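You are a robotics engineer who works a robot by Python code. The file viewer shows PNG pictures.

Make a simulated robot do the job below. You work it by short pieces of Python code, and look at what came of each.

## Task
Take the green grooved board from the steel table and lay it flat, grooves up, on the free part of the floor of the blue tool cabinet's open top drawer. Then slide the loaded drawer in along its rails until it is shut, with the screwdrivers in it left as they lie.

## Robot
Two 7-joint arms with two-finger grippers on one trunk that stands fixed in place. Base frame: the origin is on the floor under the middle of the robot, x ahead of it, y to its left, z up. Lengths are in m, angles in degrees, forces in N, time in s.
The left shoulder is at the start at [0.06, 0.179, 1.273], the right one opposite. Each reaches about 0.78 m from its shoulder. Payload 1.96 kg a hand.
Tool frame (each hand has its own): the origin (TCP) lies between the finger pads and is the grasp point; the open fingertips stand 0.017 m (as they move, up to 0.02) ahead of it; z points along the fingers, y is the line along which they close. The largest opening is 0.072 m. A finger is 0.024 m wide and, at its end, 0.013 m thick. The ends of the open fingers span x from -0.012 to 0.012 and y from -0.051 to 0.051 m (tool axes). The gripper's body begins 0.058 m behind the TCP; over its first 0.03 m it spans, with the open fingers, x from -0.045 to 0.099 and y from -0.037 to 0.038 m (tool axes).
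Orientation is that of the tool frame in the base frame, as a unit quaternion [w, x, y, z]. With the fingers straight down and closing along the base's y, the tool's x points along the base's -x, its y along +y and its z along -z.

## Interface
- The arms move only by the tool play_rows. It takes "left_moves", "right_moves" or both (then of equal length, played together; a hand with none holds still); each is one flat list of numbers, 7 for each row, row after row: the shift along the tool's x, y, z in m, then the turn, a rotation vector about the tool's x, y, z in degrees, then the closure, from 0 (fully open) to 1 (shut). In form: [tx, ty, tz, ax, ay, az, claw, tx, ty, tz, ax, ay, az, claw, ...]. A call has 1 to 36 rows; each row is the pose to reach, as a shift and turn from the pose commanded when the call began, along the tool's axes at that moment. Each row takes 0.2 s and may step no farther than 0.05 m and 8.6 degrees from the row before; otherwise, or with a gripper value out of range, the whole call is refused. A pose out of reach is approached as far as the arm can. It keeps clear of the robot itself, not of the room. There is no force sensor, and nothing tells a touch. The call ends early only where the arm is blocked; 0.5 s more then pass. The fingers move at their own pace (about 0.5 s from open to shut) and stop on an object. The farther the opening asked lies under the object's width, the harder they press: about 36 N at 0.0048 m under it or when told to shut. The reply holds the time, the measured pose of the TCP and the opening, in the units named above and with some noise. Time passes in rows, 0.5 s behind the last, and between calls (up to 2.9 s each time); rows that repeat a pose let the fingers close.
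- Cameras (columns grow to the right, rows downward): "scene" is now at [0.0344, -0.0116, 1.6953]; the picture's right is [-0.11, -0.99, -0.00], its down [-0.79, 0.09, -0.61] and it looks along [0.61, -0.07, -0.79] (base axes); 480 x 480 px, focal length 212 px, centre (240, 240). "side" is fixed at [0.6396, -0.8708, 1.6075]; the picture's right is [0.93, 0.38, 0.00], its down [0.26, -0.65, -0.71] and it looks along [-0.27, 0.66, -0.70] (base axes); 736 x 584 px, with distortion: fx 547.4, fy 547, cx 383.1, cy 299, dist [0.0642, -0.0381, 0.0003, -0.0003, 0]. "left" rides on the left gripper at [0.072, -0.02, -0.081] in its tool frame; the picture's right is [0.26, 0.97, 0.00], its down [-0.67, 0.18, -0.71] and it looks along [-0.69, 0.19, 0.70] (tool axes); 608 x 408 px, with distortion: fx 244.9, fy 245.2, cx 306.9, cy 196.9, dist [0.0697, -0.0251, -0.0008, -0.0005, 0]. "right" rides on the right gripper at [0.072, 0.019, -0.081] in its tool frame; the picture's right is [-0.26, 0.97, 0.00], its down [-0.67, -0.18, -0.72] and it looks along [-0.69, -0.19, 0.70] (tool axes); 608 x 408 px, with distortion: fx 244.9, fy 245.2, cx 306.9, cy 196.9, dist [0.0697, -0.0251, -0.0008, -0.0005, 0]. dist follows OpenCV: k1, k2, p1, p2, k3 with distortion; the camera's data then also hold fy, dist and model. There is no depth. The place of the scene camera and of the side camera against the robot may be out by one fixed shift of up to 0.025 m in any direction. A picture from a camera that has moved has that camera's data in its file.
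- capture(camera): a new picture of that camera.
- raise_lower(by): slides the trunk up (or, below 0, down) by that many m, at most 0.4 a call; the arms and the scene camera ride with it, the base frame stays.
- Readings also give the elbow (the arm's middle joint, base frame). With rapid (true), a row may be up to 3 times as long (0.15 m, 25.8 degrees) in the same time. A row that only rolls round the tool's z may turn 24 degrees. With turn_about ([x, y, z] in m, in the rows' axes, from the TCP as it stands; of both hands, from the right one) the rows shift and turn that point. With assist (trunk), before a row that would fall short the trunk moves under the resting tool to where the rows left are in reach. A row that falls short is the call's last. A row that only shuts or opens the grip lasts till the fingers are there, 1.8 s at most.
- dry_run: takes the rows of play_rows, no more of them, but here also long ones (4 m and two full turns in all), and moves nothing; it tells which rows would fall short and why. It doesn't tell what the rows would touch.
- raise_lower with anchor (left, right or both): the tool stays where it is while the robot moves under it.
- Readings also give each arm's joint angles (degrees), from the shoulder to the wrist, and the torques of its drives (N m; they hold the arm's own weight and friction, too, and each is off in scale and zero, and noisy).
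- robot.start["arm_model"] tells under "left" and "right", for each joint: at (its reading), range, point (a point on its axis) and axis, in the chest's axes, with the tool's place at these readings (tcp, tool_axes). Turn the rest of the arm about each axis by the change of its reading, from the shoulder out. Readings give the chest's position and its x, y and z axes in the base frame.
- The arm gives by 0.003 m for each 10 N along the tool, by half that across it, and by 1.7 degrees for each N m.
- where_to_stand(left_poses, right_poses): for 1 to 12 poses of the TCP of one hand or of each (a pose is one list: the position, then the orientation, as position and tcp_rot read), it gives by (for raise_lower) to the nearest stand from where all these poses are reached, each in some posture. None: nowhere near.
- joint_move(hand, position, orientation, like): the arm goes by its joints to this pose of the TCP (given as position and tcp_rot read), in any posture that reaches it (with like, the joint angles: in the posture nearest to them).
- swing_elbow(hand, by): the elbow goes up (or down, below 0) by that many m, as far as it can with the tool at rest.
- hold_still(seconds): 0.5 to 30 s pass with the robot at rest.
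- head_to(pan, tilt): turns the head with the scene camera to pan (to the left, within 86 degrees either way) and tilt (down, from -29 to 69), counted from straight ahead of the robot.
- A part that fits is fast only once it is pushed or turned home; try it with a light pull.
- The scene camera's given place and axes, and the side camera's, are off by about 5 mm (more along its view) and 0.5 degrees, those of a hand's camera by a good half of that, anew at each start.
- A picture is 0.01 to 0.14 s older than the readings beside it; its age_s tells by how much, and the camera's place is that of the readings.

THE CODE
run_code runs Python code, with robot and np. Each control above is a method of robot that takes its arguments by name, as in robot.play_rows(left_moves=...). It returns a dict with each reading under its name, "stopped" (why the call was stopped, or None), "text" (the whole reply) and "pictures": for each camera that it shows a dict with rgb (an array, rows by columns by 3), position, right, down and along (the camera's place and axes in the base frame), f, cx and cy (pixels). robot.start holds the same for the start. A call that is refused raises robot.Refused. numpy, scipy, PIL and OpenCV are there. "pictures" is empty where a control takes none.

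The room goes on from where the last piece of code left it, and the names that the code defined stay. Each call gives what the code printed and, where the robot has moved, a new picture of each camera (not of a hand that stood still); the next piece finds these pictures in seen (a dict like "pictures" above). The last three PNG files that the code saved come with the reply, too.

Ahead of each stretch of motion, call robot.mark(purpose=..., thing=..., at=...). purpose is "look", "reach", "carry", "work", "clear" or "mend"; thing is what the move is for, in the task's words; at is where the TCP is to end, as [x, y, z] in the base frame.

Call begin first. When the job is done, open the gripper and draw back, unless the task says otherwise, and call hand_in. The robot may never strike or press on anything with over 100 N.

Request:
begin()

```text
The code runs in /workdir/runs/start0.
time_s: 0.0
left_position: [0.4526, 0.1883, 1.1185]
left_tcp_rot: [-0.001, 0.0, 1.0, 0.0]
left_grip_width: 0.0721
left_joint angles: [1.0, 24.7, -0.7, 110.1, 0.4, 45.2, -2.0]
left_joint torques: [-0.04, -11.43, -0.76, -4.51, 0.02, -0.04, -0.06]
left_elbow: [0.2041, 0.1812, 1.5053]
right_position: [0.3103, -0.422, 1.1323]
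right_tcp_rot: [-0.001, 0.0, 1.0, 0.0]
right_grip_width: 0.0719
right_joint angles: [37.2, 15.7, -7.5, 120.8, 3.0, 43.7, -46.6]
right_joint torques: [-0.15, -9.67, -0.49, -4.67, -0.04, 0.02, 0.01]
right_elbow: [0.1397, -0.2444, 1.5226]
trunk travel left (down, up): [-0.818, 0.172]
chest position: [0.0015, -0.0011, 1.2721]
chest axes: [[1.0, 0.0, -0.0015], [0.0, 1.0, 0.0006], [0.0015, -0.0006, 1.0]]
head pan, tilt: [-6.6, 52.2]
at 0 s; pictures: scene, right, left, side
```

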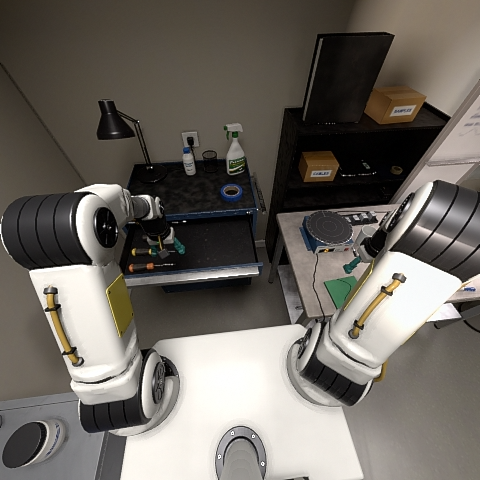

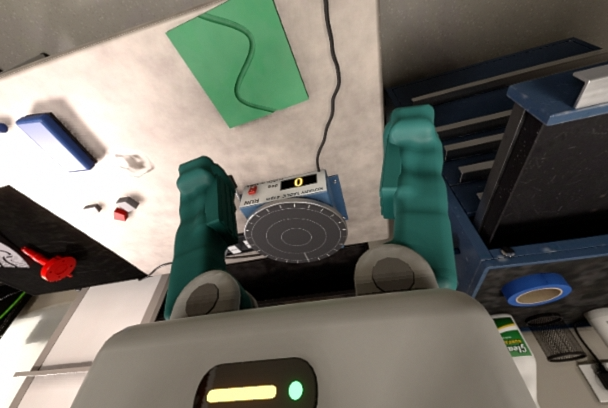

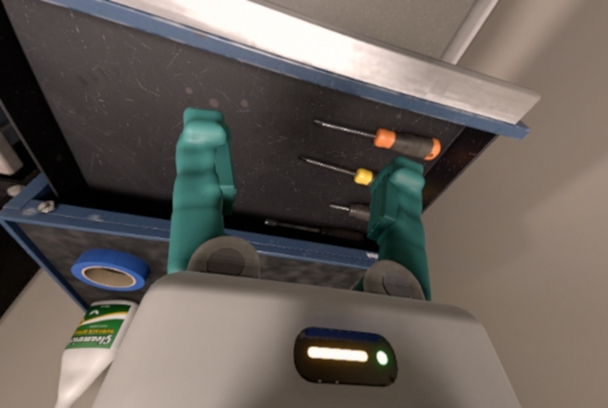

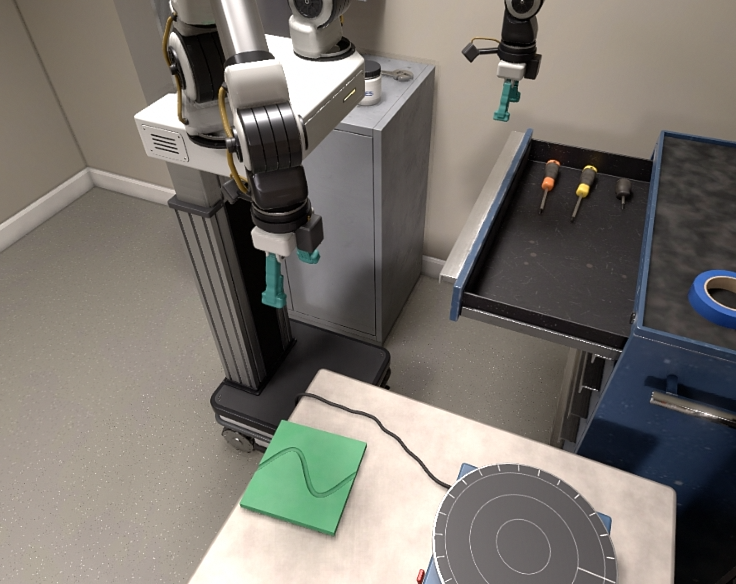

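```python
import cv2, numpy as np, json
from PIL import Image
S=robot.start
print([k for k in S.keys()])
for k,p in S['pictures'].items():
    print(k,{a:(b if a!='rgb' else b.shape) for a,b in p.items()})
    Image.fromarray(p['rgb']).save(f'start_{k}.png')
print(S['arm_model'])
def crop(p,box,s,name,grid=None):
    im=Image.fromarray(p['rgb']).crop(box)
    im=im.resize((im.width*s,im.height*s),Image.BICUBIC)
    im.save(name)
crop(S['pictures']['side'],(220,360,440,560),5,'a.png')
crop(S['pictures']['side'],(420,110,736,400),4,'b.png')
crop(S['pictures']['scene'],(100,140,400,340),4,'c.png')
```

```text
['stopped', 'text', 'time_s', 'left_position', 'left_tcp_rot', 'left_grip_width', 'left_joint angles', 'left_joint torques', 'left_elbow', 'right_position', 'right_tcp_rot', 'right_grip_width', 'right_joint angles', 'right_joint torques', 'right_elbow', 'trunk travel left (down, up)', 'chest position', 'chest axes', 'head pan, tilt', 'pictures', 'arm_model']
scene {'position': array([ 0.0344, -0.0116,  1.6953]), 'right': array([-1.147e-01, -9.934e-01, -4.000e-04]), 'down': array([-0.7858,  0.091 , -0.6118]), 'along': array([ 0.6078, -0.0698, -0.791 ]), 'f': 211.6, 'cx': 240.0, 'cy': 240.0, 'age_s': 0.037, 'rgb': (480, 480, 3)}
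right {'position': array([ 0.2397, -0.4023,  1.2128]), 'right': array([2.612e-01, 9.653e-01, 1.000e-04]), 'down': array([ 0.6748, -0.1826,  0.715 ]), 'along': array([ 0.6902, -0.1867, -0.699 ]), 'f': 244.9, 'cx': 306.9, 'cy': 196.9, 'fy': 245.2, 'dist': array([ 0.0697, -0.0251, -0.0008, -0.0005,  0.    ]), 'model': 'radial', 'age_s': 0.037, 'rgb': (408, 608, 3)}
left {'position': array([0.3808, 0.1691, 1.1966]), 'right': array([-0.2623,  0.965 , -0.    ]), 'down': array([0.6749, 0.1835, 0.7147]), 'along': array([ 0.6897,  0.1874, -0.6995]), 'f': 244.9, 'cx': 306.9, 'cy': 196.9, 'fy': 245.2, 'dist': array([ 0.0697, -0.0251, -0.0008, -0.0005,  0.    ]), 'model': 'radial', 'age_s': 0.038, 'rgb': (408, 608, 3)}
side {'position': array([ 0.6396, -0.8708,  1.6075]), 'right': array([0.9262, 0.377 , 0.    ]), 'down': array([ 0.2647, -0.6504, -0.7119]), 'along': array([-0.2684,  0.6594, -0.7022]), 'f': 547.4, 'cx': 383.1, 'cy': 299.0, 'fy': 547.0, 'dist': array([ 0.0642, -0.0381,  0.0003, -0.0003,  0.    ]), 'model': 'radial', 'age_s': 0.057, 'rgb': (584, 736, 3)}
{'left': {'at': [1.01, 24.72, -0.7, 110.09, 0.41, 45.15, -1.95], 'range': [[-129.0, 129.0], [-18.0, 155.0], [-147.0, 147.0], [2.0, 147.0], [-164.0, 164.0], [-115.0, 55.0], [-172.0, 172.0]], 'point': [[0.0582, 0.1793, -0.0996], [0.0581, 0.1793, 0.0004], [0.0918, 0.18, 0.074], [0.202, 0.1824, 0.2313], [0.2974, 0.1854, 0.1854], [0.4486, 0.1904, 0.0356], [0.4487, 0.1904, -0.0344]], 'axis': [[-0.0015, 0.0006, 1.0], [-0.0177, 0.9998, -0.0006], [-0.4167, -0.0079, -0.909], [-0.0289, 0.9996, 0.0045], [-0.7101, -0.0237, 0.7037], [-0.0339, 0.9994, -0.0006], [-0.0022, 0.0005, 1.0]], 'slides': [False, False, False, False, False, False, False], 'tcp': [0.449, 0.1903, -0.1524], 'tool_axes': [[-1.0, 0.0002, -0.0022], [0.0002, 1.0, -0.0005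], [0.0022, -0.0005, -1.0]]}, 'right': {'at': [37.21, 15.69, -7.5, 120.75, 2.96, 43.7, -46.58], 'range': [[-129.0, 129.0], [-18.0, 155.0], [-147.0, 147.0], [2.0, 147.0], [-164.0, 164.0], [-115.0, 55.0], [-172.0, 172.0]], 'point': [[0.0582, -0.1778, -0.0994], [0.0581, -0.1778, 0.0006], [0.0754, -0.191, 0.0786], [0.1394, -0.2453, 0.2514], [0.2055, -0.3125, 0.2029], [0.3069, -0.4194, 0.0493], [0.3071, -0.4195, -0.0207]], 'axis': [[0.0015, -0.0006, -1.0], [0.6048, 0.7964, 0.0004], [0.2139, -0.163, 0.9631], [0.6997, 0.7136, -0.0347], [0.4764, -0.5022, -0.7217], [0.7263, 0.6874, 0.0011], [0.002, -0.0006, -1.0]], 'slides': [False, False, False, False, False, False, False], 'tcp': [0.3073, -0.4195, -0.1387], 'tool_axes': [[-1.0, 0.0, -0.002], [0.0, 1.0, -0.0006], [0.002, -0.0006, -1.0]]}}
at 0 s; pictures: a.png, b.png, c.png
```

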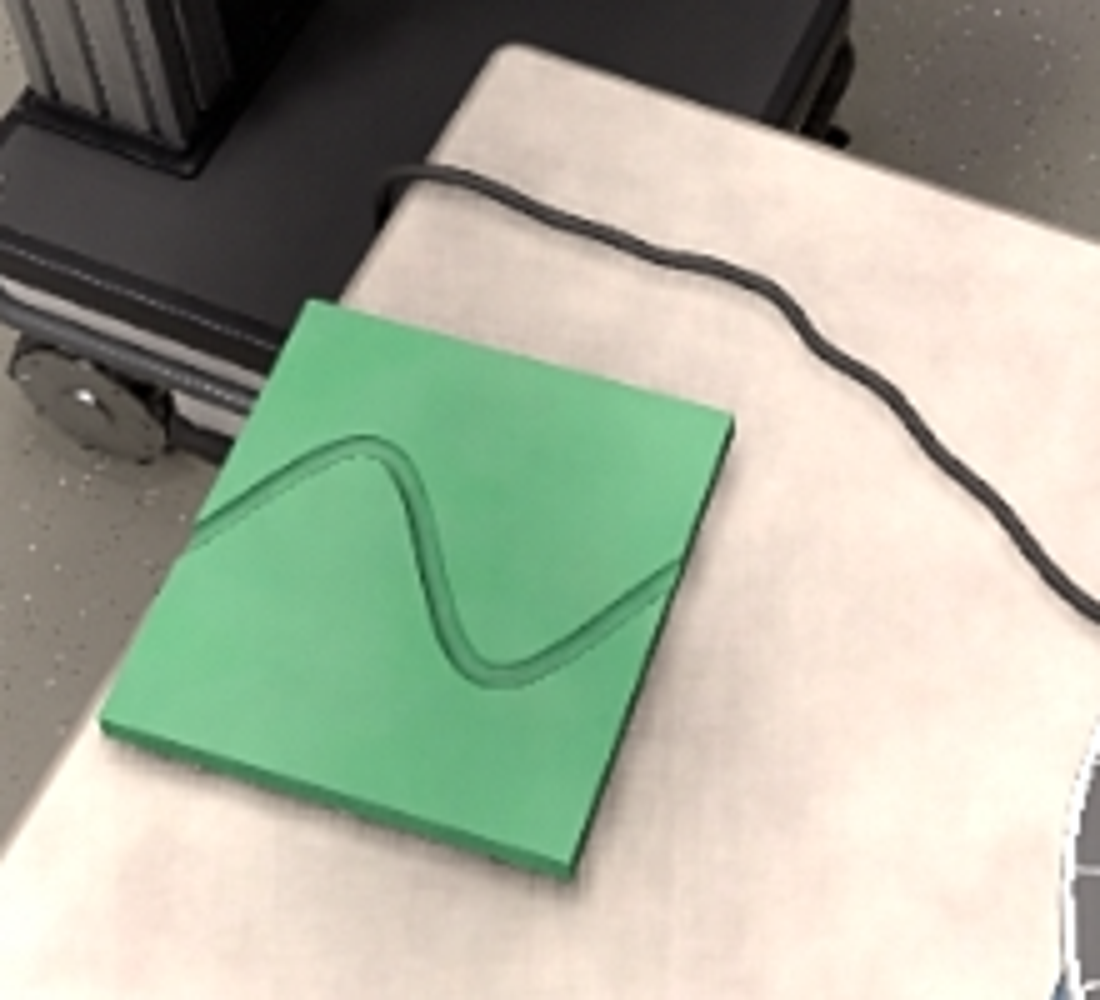

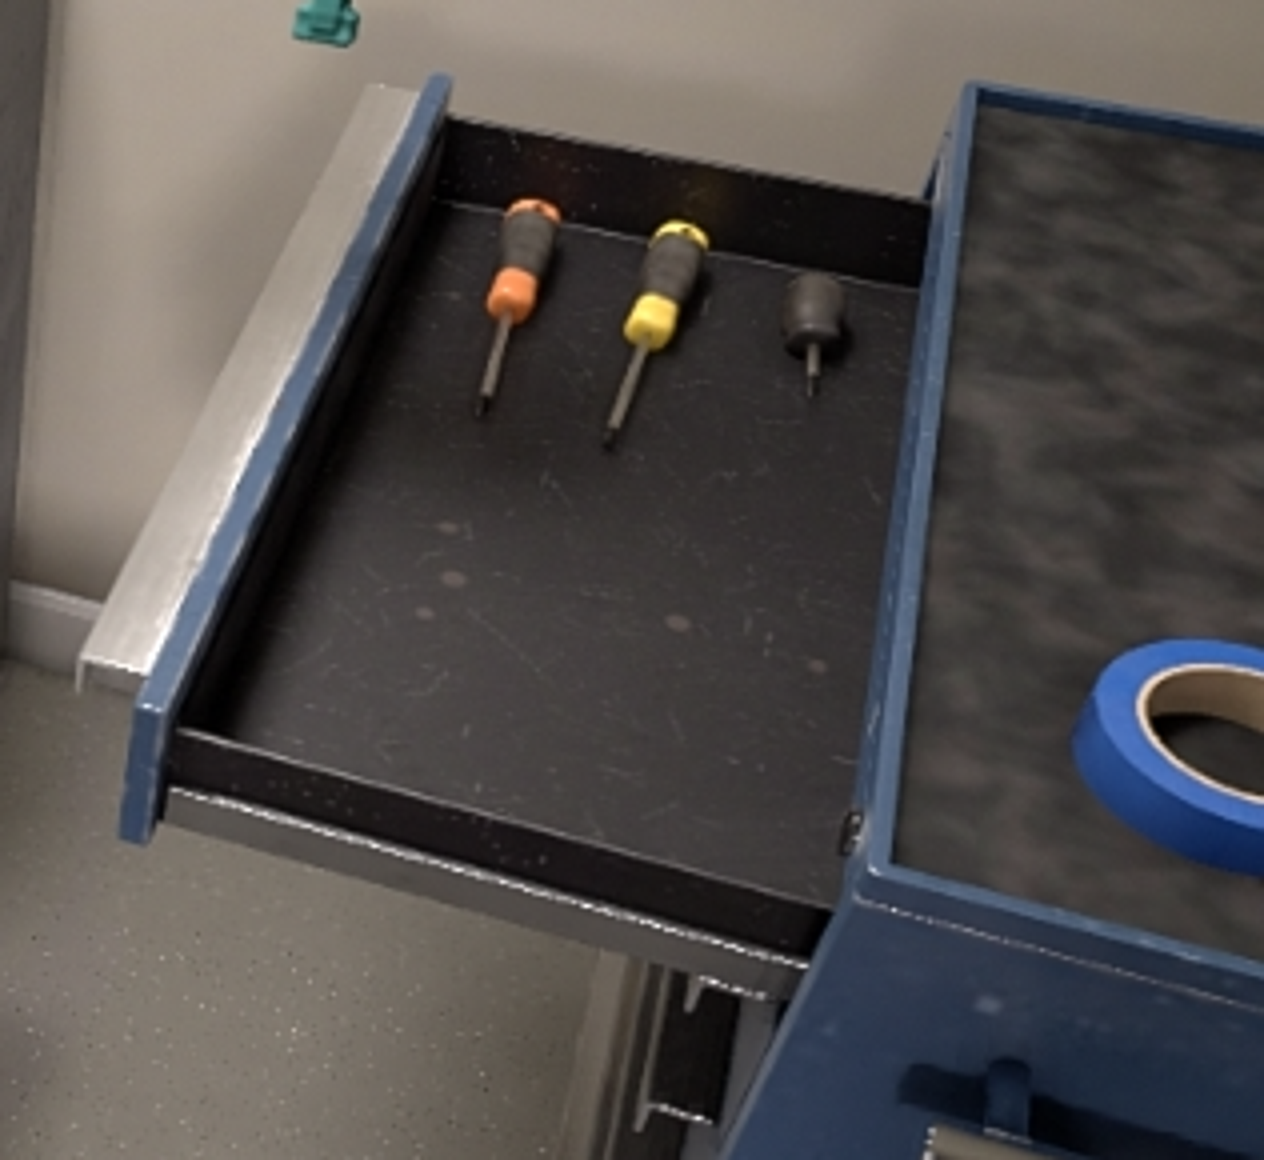

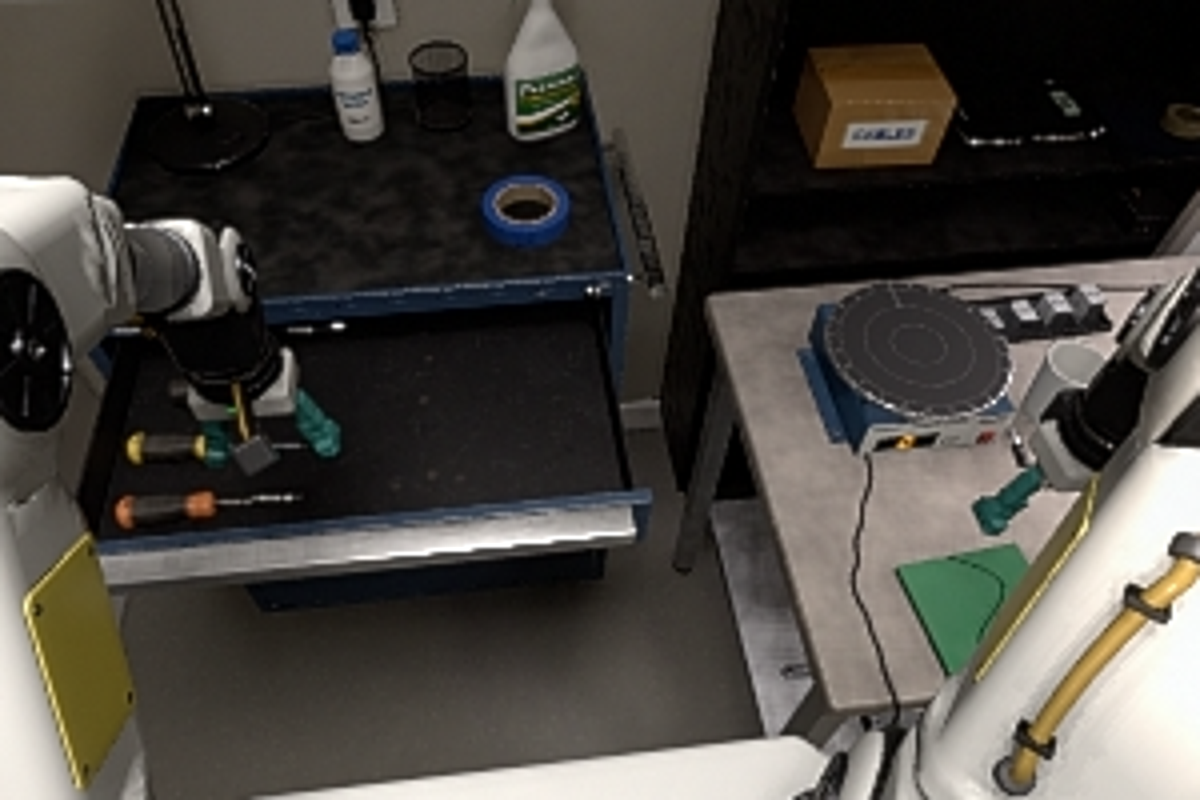

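```python
P0=S['pictures']
def crop(p,box,s,name,step=20,gain=1.0,gamma=1.0):
    a=p['rgb'] if isinstance(p,dict) else p
    x0,y0,x1,y1=box
    im=a[y0:y1,x0:x1].astype(np.float32)/255
    im=np.clip((im*gain)**gamma,0,1)
    im=cv2.resize((im*255).astype(np.uint8),None,fx=s,fy=s,interpolation=cv2.INTER_CUBIC)
    if step:
        for x in range((x0//step+1)*step,x1,step):
            X=int((x-x0+0.5)*s)
            cv2.line(im,(X,0),(X,8),(255,255,0),1); cv2.putText(im,str(x),(X-12,20),0,0.4,(255,255,0),1)
            for y in range((y0//step+1)*step,y1,step):
                Y=int((y-y0+0.5)*s); cv2.circle(im,(X,Y),1,(255,0,255),-1)
        for y in range((y0//step+1)*step,y1,step):
            Y=int((y-y0+0.5)*s)
            cv2.line(im,(0,Y),(8,Y),(255,255,0),1); cv2.putText(im,str(y),(10,Y+4),0,0.4,(255,255,0),1)
    Image.fromarray(im).save(name)
crop(P0['right'],(100,0,420,200),4,'a.png')
crop(P0['right'],(380,0,608,340),4,'b.png',gamma=0.6)
crop(P0['left'],(0,0,608,330),2,'c.png',gamma=0.7,step=40)
```

```text
at 0 s; pictures: a.png, b.png, c.png
```

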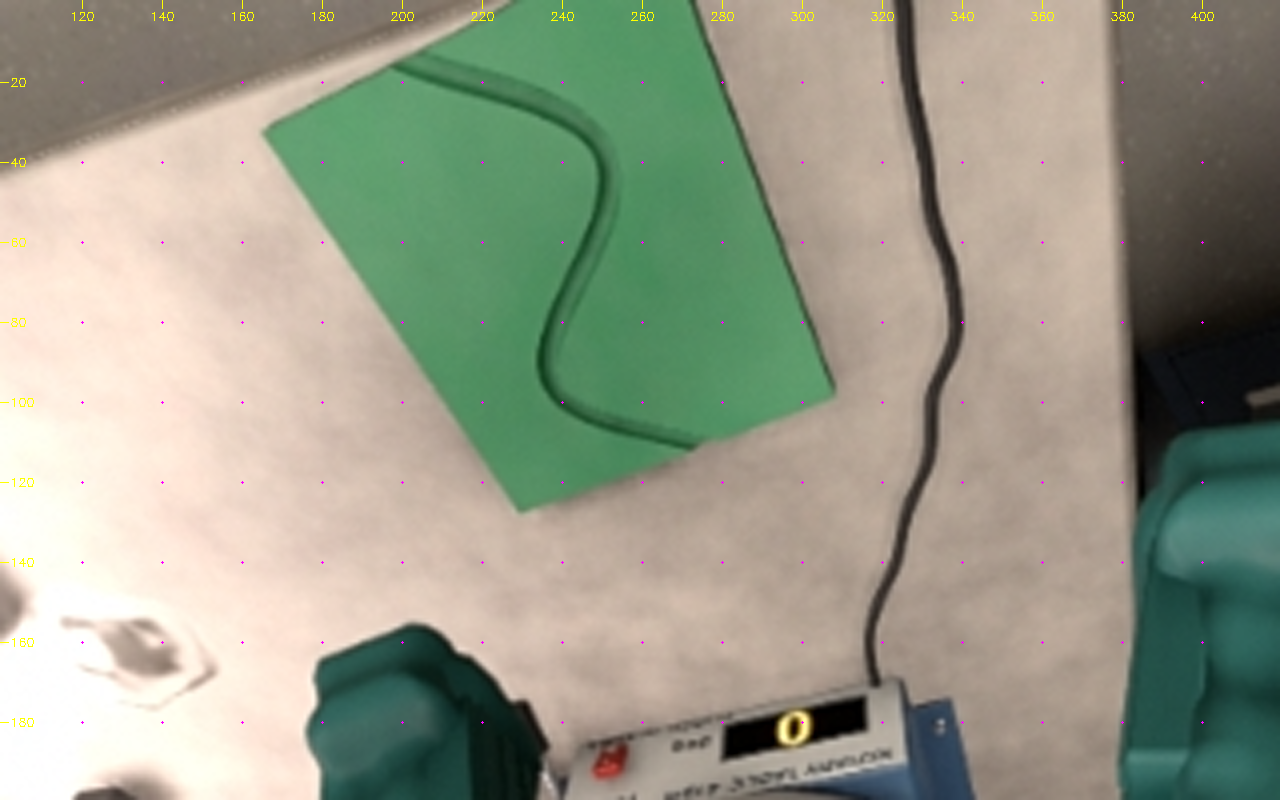

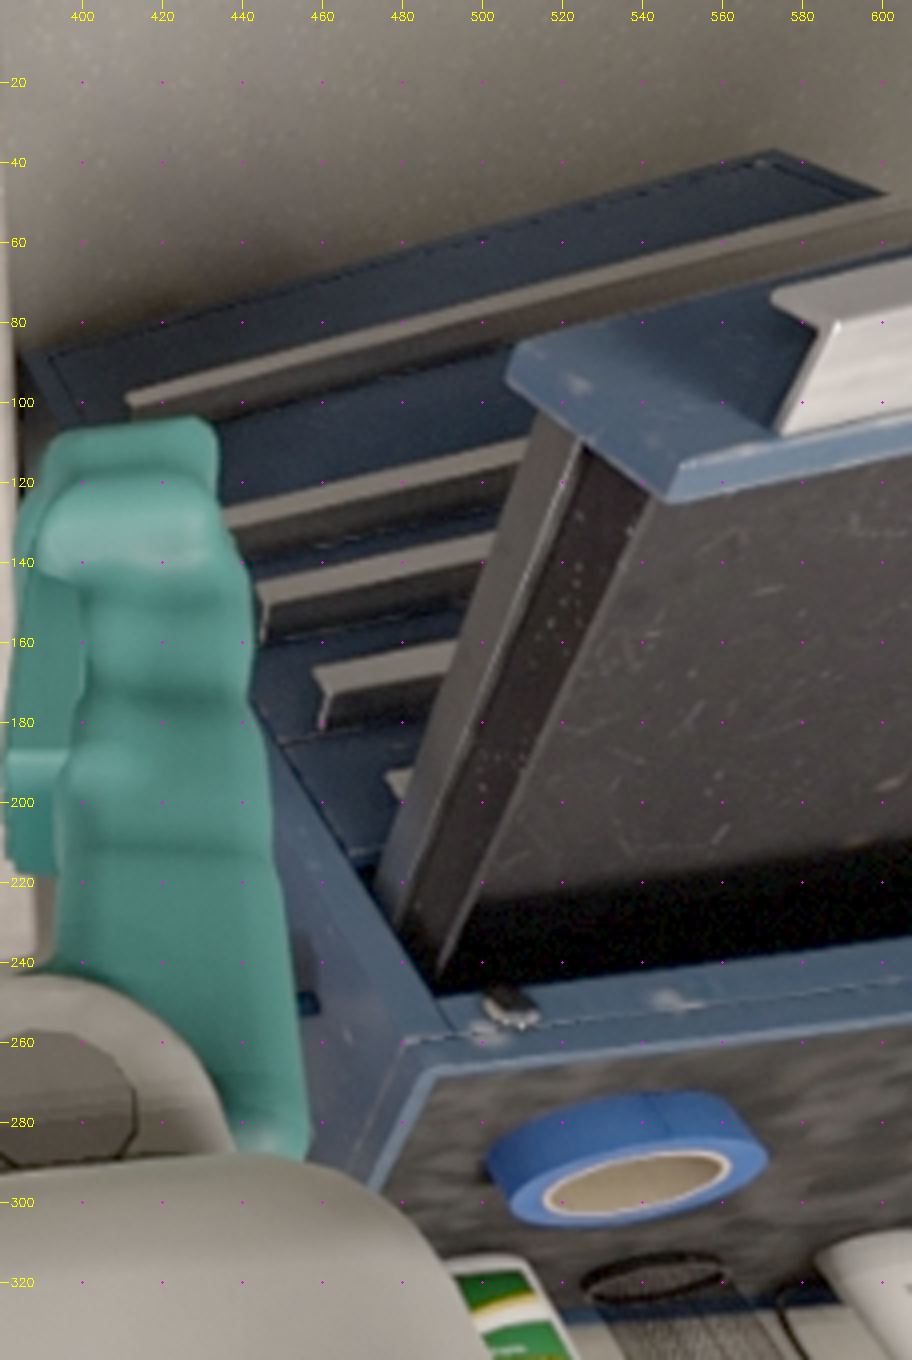

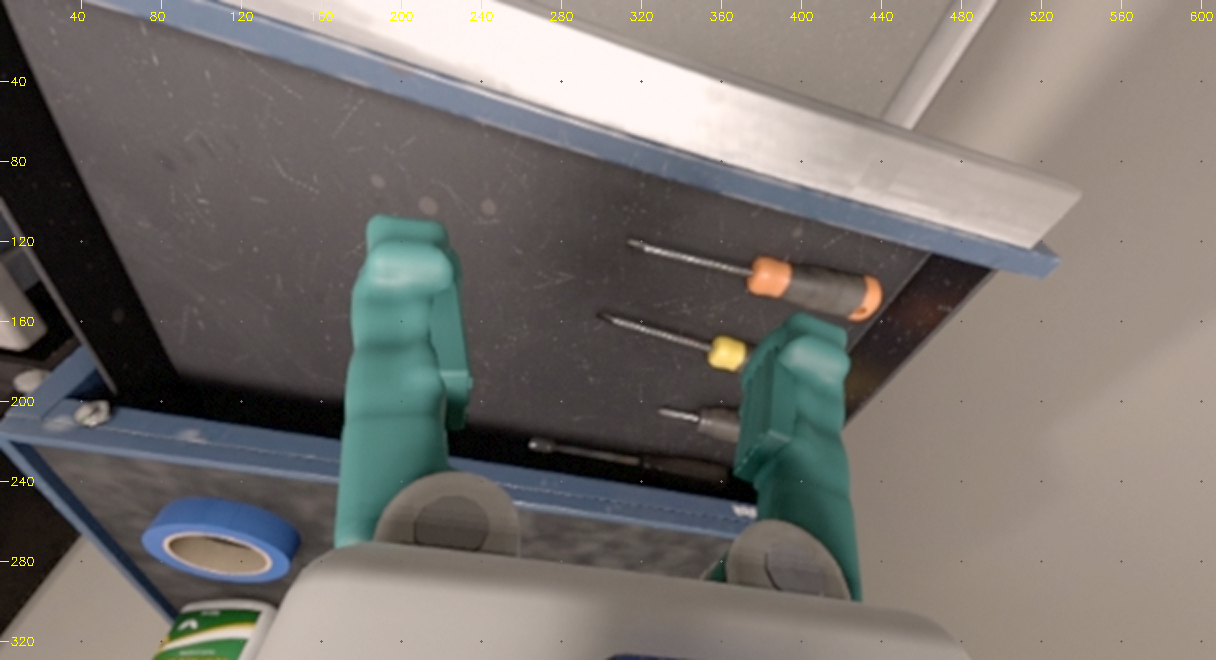

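```python
from scipy.spatial.transform import Rotation as Rot
from scipy.optimize import least_squares
def camR(p): 
    R=np.array([p['right'],p['down'],p['along']]).T
    u,s,vt=np.linalg.svd(R); return u@vt
def camK(p): return np.array([[p['f'],0,p['cx']],[0,p.get('fy',p['f']),p['cy']],[0,0,1.]])
def proj(p,X):
    X=np.atleast_2d(np.array(X,float)); Xc=(X-p['position'])@camR(p)
    uv,_=cv2.projectPoints(Xc,np.zeros(3),np.zeros(3),camK(p),np.array(p.get('dist',np.zeros(5)),float))
    return uv.reshape(-1,2)
def ray(p,uv):
    n=cv2.undistortPointsIter(np.array(uv,float).reshape(1,1,2),camK(p),np.array(p.get('dist',np.zeros(5)),float),None,None,(3,50,1e-9)).ravel()
    d=camR(p)@np.array([n[0],n[1],1]); return d/np.linalg.norm(d)
def onz(p,uv,z):
    d=ray(p,uv); return p['position']+d*(z-p['position'][2])/d[2]
def tri(obs):
    A=np.zeros((3,3));b=np.zeros(3)
    for p,uv in obs:
        d=ray(p,uv);M=np.eye(3)-np.outer(d,d);A+=M;b+=M@p['position']
    X=np.linalg.solve(A,b); return X,[np.round(proj(p,X)[0]-uv,1) for p,uv in obs]
def px(o,s,X,Y): return (o[0]+X/s-0.5,o[1]+Y/s-0.5)
sa=lambda X,Y:('side',px((220,360),5,X,Y)); sb=lambda X,Y:('side',px((420,110),4,X,Y)); sc=lambda X,Y:('scene',px((100,140),4,X,Y))
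ra=lambda X,Y:('right',px((100,0),4,X,Y)); rb=lambda X,Y:('right',px((380,0),4,X,Y)); la=lambda X,Y:('left',px((0,0),2,X,Y))
OBS={'B':[sa(734,415),ra(835,396),sc(897,568)],'C':[sa(572,866),ra(521,513),sc(1016,544)],'D':[sa(100,720),ra(263,131)],
'pRf':[sb(135,703),rb(683,463)],'pRb':[sb(165,710),rb(667,502),sc(651,490)],'pRbotf':[sb(119,836),rb(516,344)],'pRbotb':[sb(146,842),rb(505,378)],
'hR':[sb(79,655),rb(836,322),sc(636,533)],'hL':[sb(368,86),la(1082,193)],'pLf':[sb(432,75),la(1060,262)],'pLb':[sb(452,77),la(1046,277)],
's1':[sb(449,527),la(488,207)],'s2':[sb(453,578),la(428,205)],'s3':[sb(424,613),la(377,181)],'s5':[sb(818,666),la(118,316)],
'tipO':[sb(481,415),la(628,242),sc(303,497)],'tipY':[sb(608,448),la(598,315)],'tipS':[sb(812,394),la(659,411)],
'cabR':[sb(872,872),rb(432,1070),sc(626,273),la(2,437)],
'lock':[sb(851,832),rb(511,1006),la(92,413),sc(592,291)],
}
for k,o in OBS.items():
    X,r=tri([(P0[c],uv) for c,uv in o]); print(k,X.round(4),r)
def corr(p,d):
    q=dict(p);R=Rot.from_rotvec(d[3:]).as_matrix()@camR(p)
    q['position']=p['position']+d[:3];q['right'],q['down'],q['along']=R.T;return q
def BA(CAM,OBS,sig,extra=None):
    cn=list(CAM);pn=list(OBS)
    x0=np.concatenate([np.zeros(6*len(cn))]+[tri([(CAM[c],uv) for c,uv in OBS[k]])[0] for k in pn])
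    def f(x):
        C={c:corr(CAM[c],x[6*i:6*i+6]) for i,c in enumerate(cn)};r=[]
        PT={k:x[6*len(cn)+3*j:6*len(cn)+3*j+3] for j,k in enumerate(pn)}
        for i,c in enumerate(cn): r+=list(x[6*i:6*i+3]/sig[c][0])+list(x[6*i+3:6*i+6]/np.radians(sig[c][1]))
        for k in pn:
            for c,uv in OBS[k]: r+=list((proj(C[c],PT[k])[0]-uv)/0.7)
        if extra: r+=list(extra(PT))
        return np.array(r)
    s=least_squares(f,x0,loss='soft_l1',x_scale=0.01);x=s.x
    C={c:corr(CAM[c],x[6*i:6*i+6]) for i,c in enumerate(cn)}
    PT={k:x[6*len(cn)+3*j:6*len(cn)+3*j+3] for j,k in enumerate(pn)}
    for i,c in enumerate(cn): print(c,x[6*i:6*i+3].round(4),np.degrees(x[6*i+3:6*i+6]).round(2))
    for k in pn: print(k,PT[k].round(4),[np.round(proj(C[c],PT[k])[0]-uv,1).tolist() for c,uv in OBS[k]])
    return C,PT
sig={'scene':(0.012,0.5),'side':(0.012,0.5),'left':(0.003,0.3),'right':(0.003,0.3)}
C0,PT=BA(P0,OBS,sig,lambda T:[(T['B'][2]-T['C'][2])/.001,(T['D'][2]-T['C'][2])/.001,(T['hR'][2]-T['hL'][2])/.001,(T['s1'][2]-T['s5'][2])/.001])
```

```text
B [ 0.4282 -0.4443  0.8039] [array([-4.6,  1.9]), array([3.7, 6.3]), array([-0.2,  1.2])]
C [ 0.4422 -0.5956  0.8052] [array([-5.7,  2. ]), array([5.3, 4.9]), array([0.3, 0.9])]
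D [ 0.2875 -0.6085  0.8045] [array([-7.9,  0.6]), array([8.9, 6.4])]
pRf [ 0.48   -0.1378  0.9091] [array([-0.9,  2. ]), array([4. , 0.9])]
pRb [ 0.4923 -0.1538  0.9249] [array([-3.7,  1.3]), array([-2.3,  9. ]), array([-1.3,  1.2])]
pRbotf [ 0.4791 -0.1386  0.8177] [array([-1.6,  2.6]), array([4.3, 1.2])]
pRbotb [ 0.4926 -0.1385  0.8182] [array([-1.7,  2.8]), array([4.5, 1.3])]
hR [ 0.4434 -0.1299  0.9232] [array([-3.8,  0.7]), array([-4.1, 11.6]), array([-1.2,  1.5])]
hL [0.4426 0.4657 0.914 ] [array([-3.6,  2.1]), array([-0.5,  9.2])]
pLf [0.4795 0.4929 0.9144] [array([-3. ,  2.4]), array([1.1, 7.1])]
pLb [0.4916 0.4968 0.9127] [array([-3.2,  2.7]), array([1.4, 7.3])]
s1 [0.5744 0.1262 0.846 ] [array([-5.2,  1.6]), array([1.7, 8.3])]
s2 [0.5851 0.084  0.8459] [array([-5.4,  1.6]), array([2.1, 8.4])]
s3 [0.5767 0.0502 0.8463] [array([-5.4,  1.3]), array([2.5, 8.7])]
s5 [ 0.7145 -0.084   0.9444] [array([-31.5,  11.7]), array([12.5, 38.2])]
tipO [0.5734 0.2299 0.8515] [array([-3.9,  1.5]), array([-1.4,  8.9]), array([-0.4,  1.1])]
tipY [0.6455 0.2276 0.8468] [array([-4.4,  2.4]), array([1.1, 5.9])]
tipS [0.7482 0.3206 0.848 ] [array([-3.5,  2.9]), array([1.1, 4.3])]
cabR [ 0.7814 -0.1774  0.9626] [array([-5.1,  0.5]), array([-2.1,  2.4]), array([0.1, 1.1]), array([5.1, 5.7])]
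lock [ 0.7749 -0.1339  0.9388] [array([-6.5,  1.2]), array([-2.8,  3.4]), array([4.9, 7.7]), array([-0.1,  1.7])]
scene [-0.0147  0.0027  0.0025] [-0.13  0.35  0.02]
right [ 0.0009  0.0007 -0.0008] [ 0.18  0.19 -0.29]
left [ 0.0003 -0.0005  0.0005] [ 0.12 -0.06  0.35]
side [-0.0141 -0.0056  0.0025] [-0.2   0.38  0.16]
B [ 0.4134 -0.4465  0.8057] [[0.4, -0.1], [-0.3, -0.2], [0.1, 0.0]]
C [ 0.4279 -0.598   0.8057] [[0.1, -0.1], [-0.0, -0.1], [0.3, -0.1]]
D [ 0.2764 -0.612   0.8057] [[-0.2, 0.0], [0.1, 0.0]]
pRf [ 0.4633 -0.1591  0.9276] [[-0.1, 0.1], [0.1, 0.0]]
pRb [ 0.477  -0.1583  0.9273] [[-0.1, 0.2], [0.1, 0.1], [-0.1, 0.0]]
pRbotf [ 0.4628 -0.1592  0.8394] [[-0.1, 0.1], [0.1, 0.1]]
pRbotb [ 0.4759 -0.1589  0.8391] [[-0.2, 0.5], [0.3, 0.2]]
hR [ 0.4286 -0.1343  0.9258] [[-0.0, -0.4], [-0.1, 0.0], [-0.1, 0.1]]
hL [0.4308 0.4458 0.9259] [[0.3, 0.2], [0.0, -0.1]]
pLf [0.4657 0.4668 0.9303] [[0.1, -0.1], [-0.0, -0.1]]
pLb [0.4769 0.4704 0.9283] [[-0.3, 0.2], [0.0, 0.2]]
s1 [0.5596 0.1248 0.8552] [[-0.5, -3.0], [-0.3, 0.4]]
s2 [0.5733 0.0828 0.8475] [[0.2, -0.1], [-0.0, -0.1]]
s3 [0.5656 0.0493 0.8473] [[0.5, -0.1], [-0.0, -0.3]]
s5 [ 0.7386 -0.1554  0.8563] [[-22.6, 77.4], [0.4, 0.5]]
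tipO [0.5587 0.229  0.8519] [[0.2, -0.1], [-0.0, -0.2], [-0.1, -0.1]]
tipY [0.631  0.2236 0.8515] [[0.1, -0.0], [-0.0, -0.1]]
tipS [0.7307 0.3141 0.8541] [[-0.0, 0.0], [0.0, 0.0]]
cabR [ 0.7716 -0.1772  0.9607] [[2.2, -0.5], [0.0, -0.4], [-0.0, -0.2], [-0.2, -1.0]]
lock [ 0.7636 -0.1339  0.937 ] [[-0.3, -0.0], [-0.3, 0.0], [0.1, 0.6], [-0.1, 0.6]]
at 0 s; pictures: none, as the robot has not moved
```

```python
OBS.pop('s5')
C0,PT=BA(P0,OBS,sig,lambda T:[(T['B'][2]-T['C'][2])/.001,(T['D'][2]-T['C'][2])/.001,(T['hR'][2]-T['hL'][2])/.001,(T['s1'][2]-T['s3'][2])/.001])
zb=PT['B'][2]
A=onz(C0['side'],sa(311,298)[1],zb); print('A',A)
B,Cc,D=PT['B'],PT['C'],PT['D']
print([np.linalg.norm(a-b) for a,b in [(A,B),(B,Cc),(Cc,D),(D,A)]])
for dz in [0.006,0.008,0.010,0.012,0.015]:
    print(dz,[( (proj(C0['side'],Q-[0,0,dz])[0]+0.5-[220,360])*5).round(0) for Q in (B,Cc,D)])
crop(P0['side'],(225,485,345,545),10,'a.png',step=10)
crop(P0['side'],(230,365,340,465),10,'b.png',step=10)
crop(P0['scene'],(280,200,420,335),8,'c.png',step=10)
```

```text
scene [-0.0134  0.0016  0.0015] [-0.15  0.32  0.01]
right [ 0.0016  0.0004 -0.0008] [ 0.16  0.09 -0.29]
left [-0.0003 -0.0002  0.0005] [-0.07 -0.15  0.16]
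side [-0.0148 -0.0035  0.0043] [-0.33  0.22  0.21]
B [ 0.4147 -0.4469  0.8066] [[0.3, -0.1], [-0.3, -0.2], [0.0, -0.0]]
C [ 0.4291 -0.5981  0.8065] [[0.1, -0.0], [0.0, -0.1], [0.2, -0.1]]
D [ 0.2778 -0.6122  0.8065] [[-0.2, -0.0], [0.1, 0.1]]
pRf [ 0.4641 -0.16    0.9284] [[-0.1, 0.2], [0.1, 0.1]]
pRb [ 0.4778 -0.1592  0.9282] [[-0.1, 0.2], [0.1, 0.1], [-0.1, -0.0]]
pRbotf [ 0.4638 -0.16    0.8403] [[-0.1, 0.1], [0.1, 0.0]]
pRbotb [ 0.4769 -0.1597  0.8401] [[-0.2, 0.4], [0.3, 0.2]]
hR [ 0.4296 -0.1351  0.9264] [[0.0, -0.3], [-0.1, -0.0], [-0.1, 0.1]]
hL [0.4312 0.4436 0.9264] [[0.3, -0.1], [-0.0, -0.1]]
pLf [0.4662 0.4653 0.9299] [[0.3, -0.2], [-0.0, -0.2]]
pLb [0.4774 0.4688 0.928 ] [[-0.2, 0.1], [0.0, 0.1]]
s1 [0.5626 0.1229 0.8482] [[-0.1, 0.2], [0.1, 0.1]]
s2 [0.5733 0.0813 0.8479] [[-0.1, 0.0], [0.0, 0.1]]
s3 [0.5654 0.0479 0.8481] [[0.1, -0.1], [-0.0, -0.1]]
tipO [0.5591 0.2276 0.852 ] [[0.0, -0.0], [-0.0, -0.0], [-0.1, 0.0]]
tipY [0.6312 0.2221 0.8519] [[-0.1, 0.0], [0.0, 0.1]]
tipS [0.7308 0.3121 0.8548] [[-0.1, 0.1], [0.0, 0.1]]
cabR [ 0.7703 -0.1787  0.9627] [[1.2, -0.4], [0.0, -0.4], [0.1, -0.2], [-0.2, -0.7]]
lock [ 0.763  -0.1354  0.939 ] [[-0.8, 0.0], [-0.3, 0.2], [0.2, 1.1], [0.0, 0.5]]
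A [ 0.26264578 -0.46030539  0.80658039]
[np.float64(0.15260252664297105), np.float64(0.1519102023506122), np.float64(0.15202579085410184), np.float64(0.15261286040355343)]
0.006 [array([736., 424.]), array([574., 875.]), array([103., 729.])]
0.008 [array([736., 427.]), array([574., 877.]), array([104., 732.])]
0.01 [array([736., 431.]), array([575., 880.]), array([105., 735.])]
0.012 [array([737., 434.]), array([575., 883.]), array([106., 738.])]
0.015 [array([737., 438.]), array([576., 887.]), array([108., 742.])]
at 0 s; pictures: a.png, b.png, c.png
```

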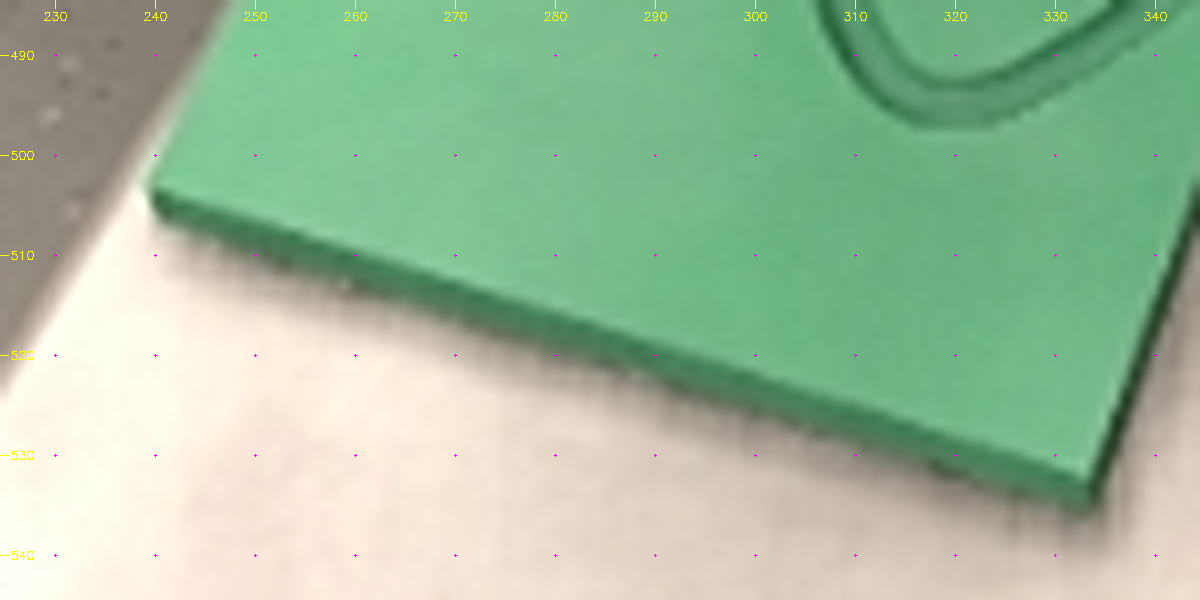

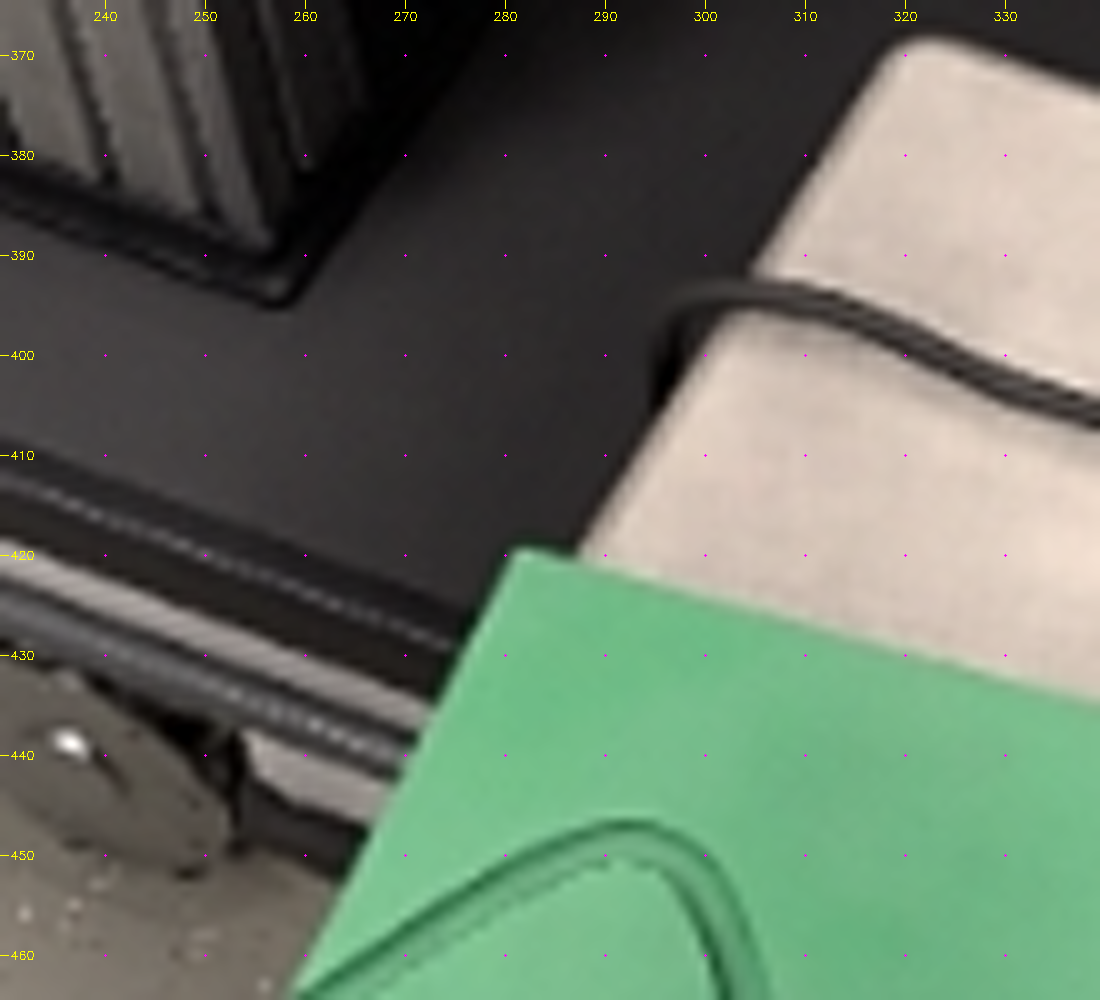

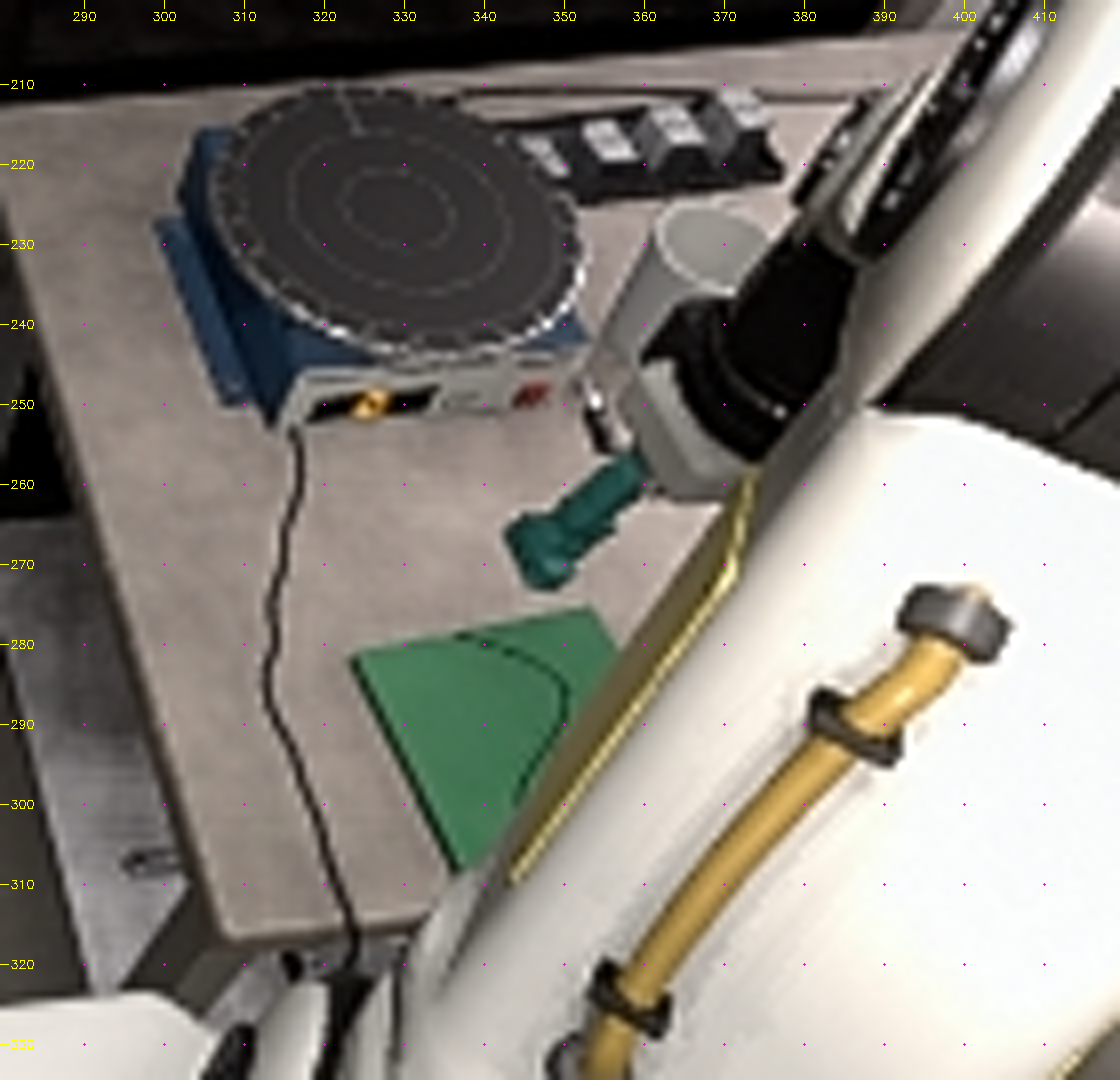

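```python
for zt in (0.795,0.7975):
    print('zt',zt)
    for uv in [(318.5,370),(305,391),(287.5,419),(238,501),(225,522),(192,583)]: print(' side edge',onz(C0['side'],uv,zt).round(4))
    for uv in [(100,44),(160,23),(200,9),(0,77)]: print(' right edge',onz(C0['right'],uv,zt).round(4))
    for uv in [(377,0),(383,120)]: print(' right left edge',onz(C0['right'],uv,zt).round(4))
    for uv in [(308,316.5),(330,314)]: print(' scene edge',onz(C0['scene'],uv,zt).round(4))
    for uv in [(335,373.5),(675,490)]: print(' side left edge',onz(C0['side'],uv,zt).round(4))
    for uv in [(303,394),(370,416),(400,440),(450,487)]: print(' cable',onz(C0['side'],uv,zt+.003).round(4))
zf=0.848
print('floor corners', [onz(C0['side'],sb(*q)[1],zf).round(4) for q in [(437,200),(918,290)]], [onz(C0['left'],la(*q)[1],zf).round(4) for q in [(180,375),(10,20),(930,255)]])
for z in (0.90,0.91,0.92):
    print(z,'wall top',[onz(C0['side'],sb(*q)[1],z).round(4) for q in [(178,728),(830,912),(447,116),(928,203)]],[onz(C0['right'],rb(*q)[1],z).round(4) for q in [(650,492),(440,970)]],[onz(C0['left'],la(*q)[1],z).round(4) for q in [(0,195),(118,392)]])
print(robot.start['text'])
```

```text
zt 0.795
 side edge [ 0.2675 -0.3358  0.795 ]
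 side edge [ 0.2668 -0.3873  0.795 ]
 side edge [ 0.2666 -0.4505  0.795 ]
 side edge [ 0.2688 -0.6059  0.795 ]
 side edge [ 0.2689 -0.6403  0.795 ]
 side edge [ 0.2751 -0.7275  0.795 ]
 right edge [ 0.2678 -0.7178  0.795 ]
 right edge [ 0.2678 -0.6179  0.795 ]
 right edge [ 0.2681 -0.5562  0.795 ]
 right edge [ 0.264  -0.9061  0.795 ]
 right left edge [ 0.3209 -0.3274  0.795 ]
 right left edge [ 0.4953 -0.3268  0.795 ]
 scene edge [ 0.2714 -0.3294  0.795 ]
 scene edge [ 0.2709 -0.4253  0.795 ]
 side left edge [ 0.2997 -0.3316  0.795 ]
 side left edge [ 0.8833 -0.3335  0.795 ]
 cable [ 0.2679 -0.3962  0.798 ]
 cable [ 0.3974 -0.3934  0.798 ]
 cable [ 0.4622 -0.4172  0.798 ]
 cable [ 0.5636 -0.4641  0.798 ]
zt 0.7975
 side edge [ 0.2686 -0.3374  0.7975]
 side edge [ 0.2679 -0.3888  0.7975]
 side edge [ 0.2677 -0.4518  0.7975]
 side edge [ 0.2699 -0.6067  0.7975]
 side edge [ 0.27   -0.641   0.7975]
 side edge [ 0.2762 -0.7279  0.7975]
 right edge [ 0.2677 -0.716   0.7975]
 right edge [ 0.2677 -0.6166  0.7975]
 right edge [ 0.2679 -0.5553  0.7975]
 right edge [ 0.2639 -0.9031  0.7975]
 right left edge [ 0.3205 -0.3278  0.7975]
 right left edge [ 0.4938 -0.3273  0.7975]
 scene edge [ 0.2707 -0.3285  0.7975]
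 scene edge [ 0.2702 -0.4241  0.7975]
 side left edge [ 0.3007 -0.3332  0.7975]
 side left edge [ 0.8825 -0.3352  0.7975]
 cable [ 0.2689 -0.3977  0.8005]
 cable [ 0.3981 -0.3948  0.8005]
 cable [ 0.4627 -0.4186  0.8005]
 cable [ 0.5638 -0.4653  0.8005]
floor corners [array([0.4854, 0.4596, 0.848 ]), array([0.7804, 0.4592, 0.848 ])] [array([ 0.8106, -0.141 ,  0.848 ]), array([ 0.5273, -0.1426,  0.848 ]), array([0.5121, 0.4572, 0.848 ])]
0.9 wall top [array([ 0.481 , -0.1386,  0.9   ]), array([ 0.7682, -0.144 ,  0.9   ]), array([0.4792, 0.4727, 0.9   ]), array([0.7685, 0.4694, 0.9   ])] [array([ 0.4953, -0.1421,  0.9   ]), array([ 0.7884, -0.1419,  0.9   ])] [array([ 0.6088, -0.1476,  0.9   ]), array([ 0.7819, -0.149 ,  0.9   ])]
0.91 wall top [array([ 0.483, -0.149,  0.91 ]), array([ 0.7662, -0.1542,  0.91  ]), array([0.4813, 0.4538, 0.91  ]), array([0.7665, 0.4505, 0.91  ])] [array([ 0.4872, -0.1504,  0.91  ]), array([ 0.7708, -0.1503,  0.91  ])] [array([ 0.6011, -0.1369,  0.91  ]), array([ 0.7684, -0.1383,  0.91  ])]
0.92 wall top [array([ 0.485 , -0.1593,  0.92  ]), array([ 0.7641, -0.1645,  0.92  ]), array([0.4833, 0.4348, 0.92  ]), array([0.7645, 0.4316, 0.92  ])] [array([ 0.479 , -0.1588,  0.92  ]), array([ 0.7533, -0.1586,  0.92  ])] [array([ 0.5934, -0.1263,  0.92  ]), array([ 0.7549, -0.1276,  0.92  ])]
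time_s: 0.0
left_position: [0.4526, 0.1883, 1.1185]
left_tcp_rot: [-0.001, 0.0, 1.0, 0.0]
left_grip_width: 0.0721
left_joint angles: [1.0, 24.7, -0.7, 110.1, 0.4, 45.2, -2.0]
left_joint torques: [-0.04, -11.43, -0.76, -4.51, 0.02, -0.04, -0.06]
left_elbow: [0.2041, 0.1812, 1.5053]
right_position: [0.3103, -0.422, 1.1323]
right_tcp_rot: [-0.001, 0.0, 1.0, 0.0]
right_grip_width: 0.0719
right_joint angles: [37.2, 15.7, -7.5, 120.8, 3.0, 43.7, -46.6]
right_joint torques: [-0.15, -9.67, -0.49, -4.67, -0.04, 0.02, 0.01]
right_elbow: [0.1397, -0.2444, 1.5226]
trunk travel left (down, up): [-0.818, 0.172]
chest position: [0.0015, -0.0011, 1.2721]
chest axes: [[1.0, 0.0, -0.0015], [0.0, 1.0, 0.0006], [0.0015, -0.0006, 1.0]]
head pan, tilt: [-6.6, 52.2]
at 0 s; pictures: none, as the robot has not moved
```

```python
def q2R(q): return Rot.from_quat([q[1],q[2],q[3],q[0]]).as_matrix()
def R2q(R): q=Rot.from_matrix(R).as_quat(); return [float(q[3]),float(q[0]),float(q[1]),float(q[2])]
Rz=lambda a:Rot.from_euler('z',a,degrees=True).as_matrix()
Ry=lambda a:Rot.from_euler('y',a,degrees=True).as_matrix()
Rx=lambda a:Rot.from_euler('x',a,degrees=True).as_matrix()
Rdown=np.diag([-1.,1,-1])
def Rside(pitch,yaw=0,s=1):
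    R=np.array([[0,s,0],[0,0,s],[1,0,0]],float).T
    return Rz(yaw)@Ry(pitch)@R
AM=S['arm_model']
def fk(hand,q,chest):
    m=AM[hand];R=np.eye(3);t=np.zeros(3);pts=[]
    for i in range(7):
        a=np.array(m['axis'][i]);a=a/np.linalg.norm(a);p=np.array(m['point'][i])
        pts.append(R@p+t+chest)
        Ri=Rot.from_rotvec(a*np.radians(q[i]-m['at'][i])).as_matrix()
        t=t+R@(p-Ri@p);R=R@Ri
    return R@np.array(m['tcp'])+t+chest,R@np.array(m['tool_axes']).T,np.array(pts)
def ik(hand,p,R,q0,chest,w=0.0004):
    rg=np.array(AM[hand]['range']);q0=np.clip(q0,rg[:,0]+.1,rg[:,1]-.1)
    def f(q):
        P,Rr,_=fk(hand,q,chest)
        return np.concatenate([(P-p)*10,Rot.from_matrix(Rr@R.T).as_rotvec()*2,(q-q0)*w*0.1])
    s=least_squares(f,q0,bounds=(rg[:,0],rg[:,1]));P,Rr,pts=fk(hand,s.x,chest)
    return s.x,np.linalg.norm(P-p),np.degrees(Rot.from_matrix(Rr@R.T).magnitude()),pts
def pose(p,R): return [float(v) for v in p]+R2q(R)
for s in (1,-1):
    keys=[([0.445,-0.52,0.815],Rdown),([0.39,-0.525,0.815],Rdown),([0.19,-0.53,0.80],Rside(0,0,s)),([0.24,-0.53,0.80],Rside(0,0,s)),([0.44,-0.47,0.98],Rside(0,0,s)),([0.6,-0.02,1.03],Rside(10,0,s)),([0.62,-0.02,0.915],Rside(28,0,s)),([0.59,-0.02,0.88],Rside(50,0,s))]
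    print(robot.where_to_stand(right_poses=[pose(*k) for k in keys])['text'])
print(robot.where_to_stand(left_poses=[pose([0.39,0.16,0.9],Ry(-70)@Rdown),pose([0.73,0.16,0.9],Ry(-70)@Rdown)])['text'])
```

```text
by: -0.2
by: -0.2
by: -0.1
at 0 s; pictures: scene, side
```

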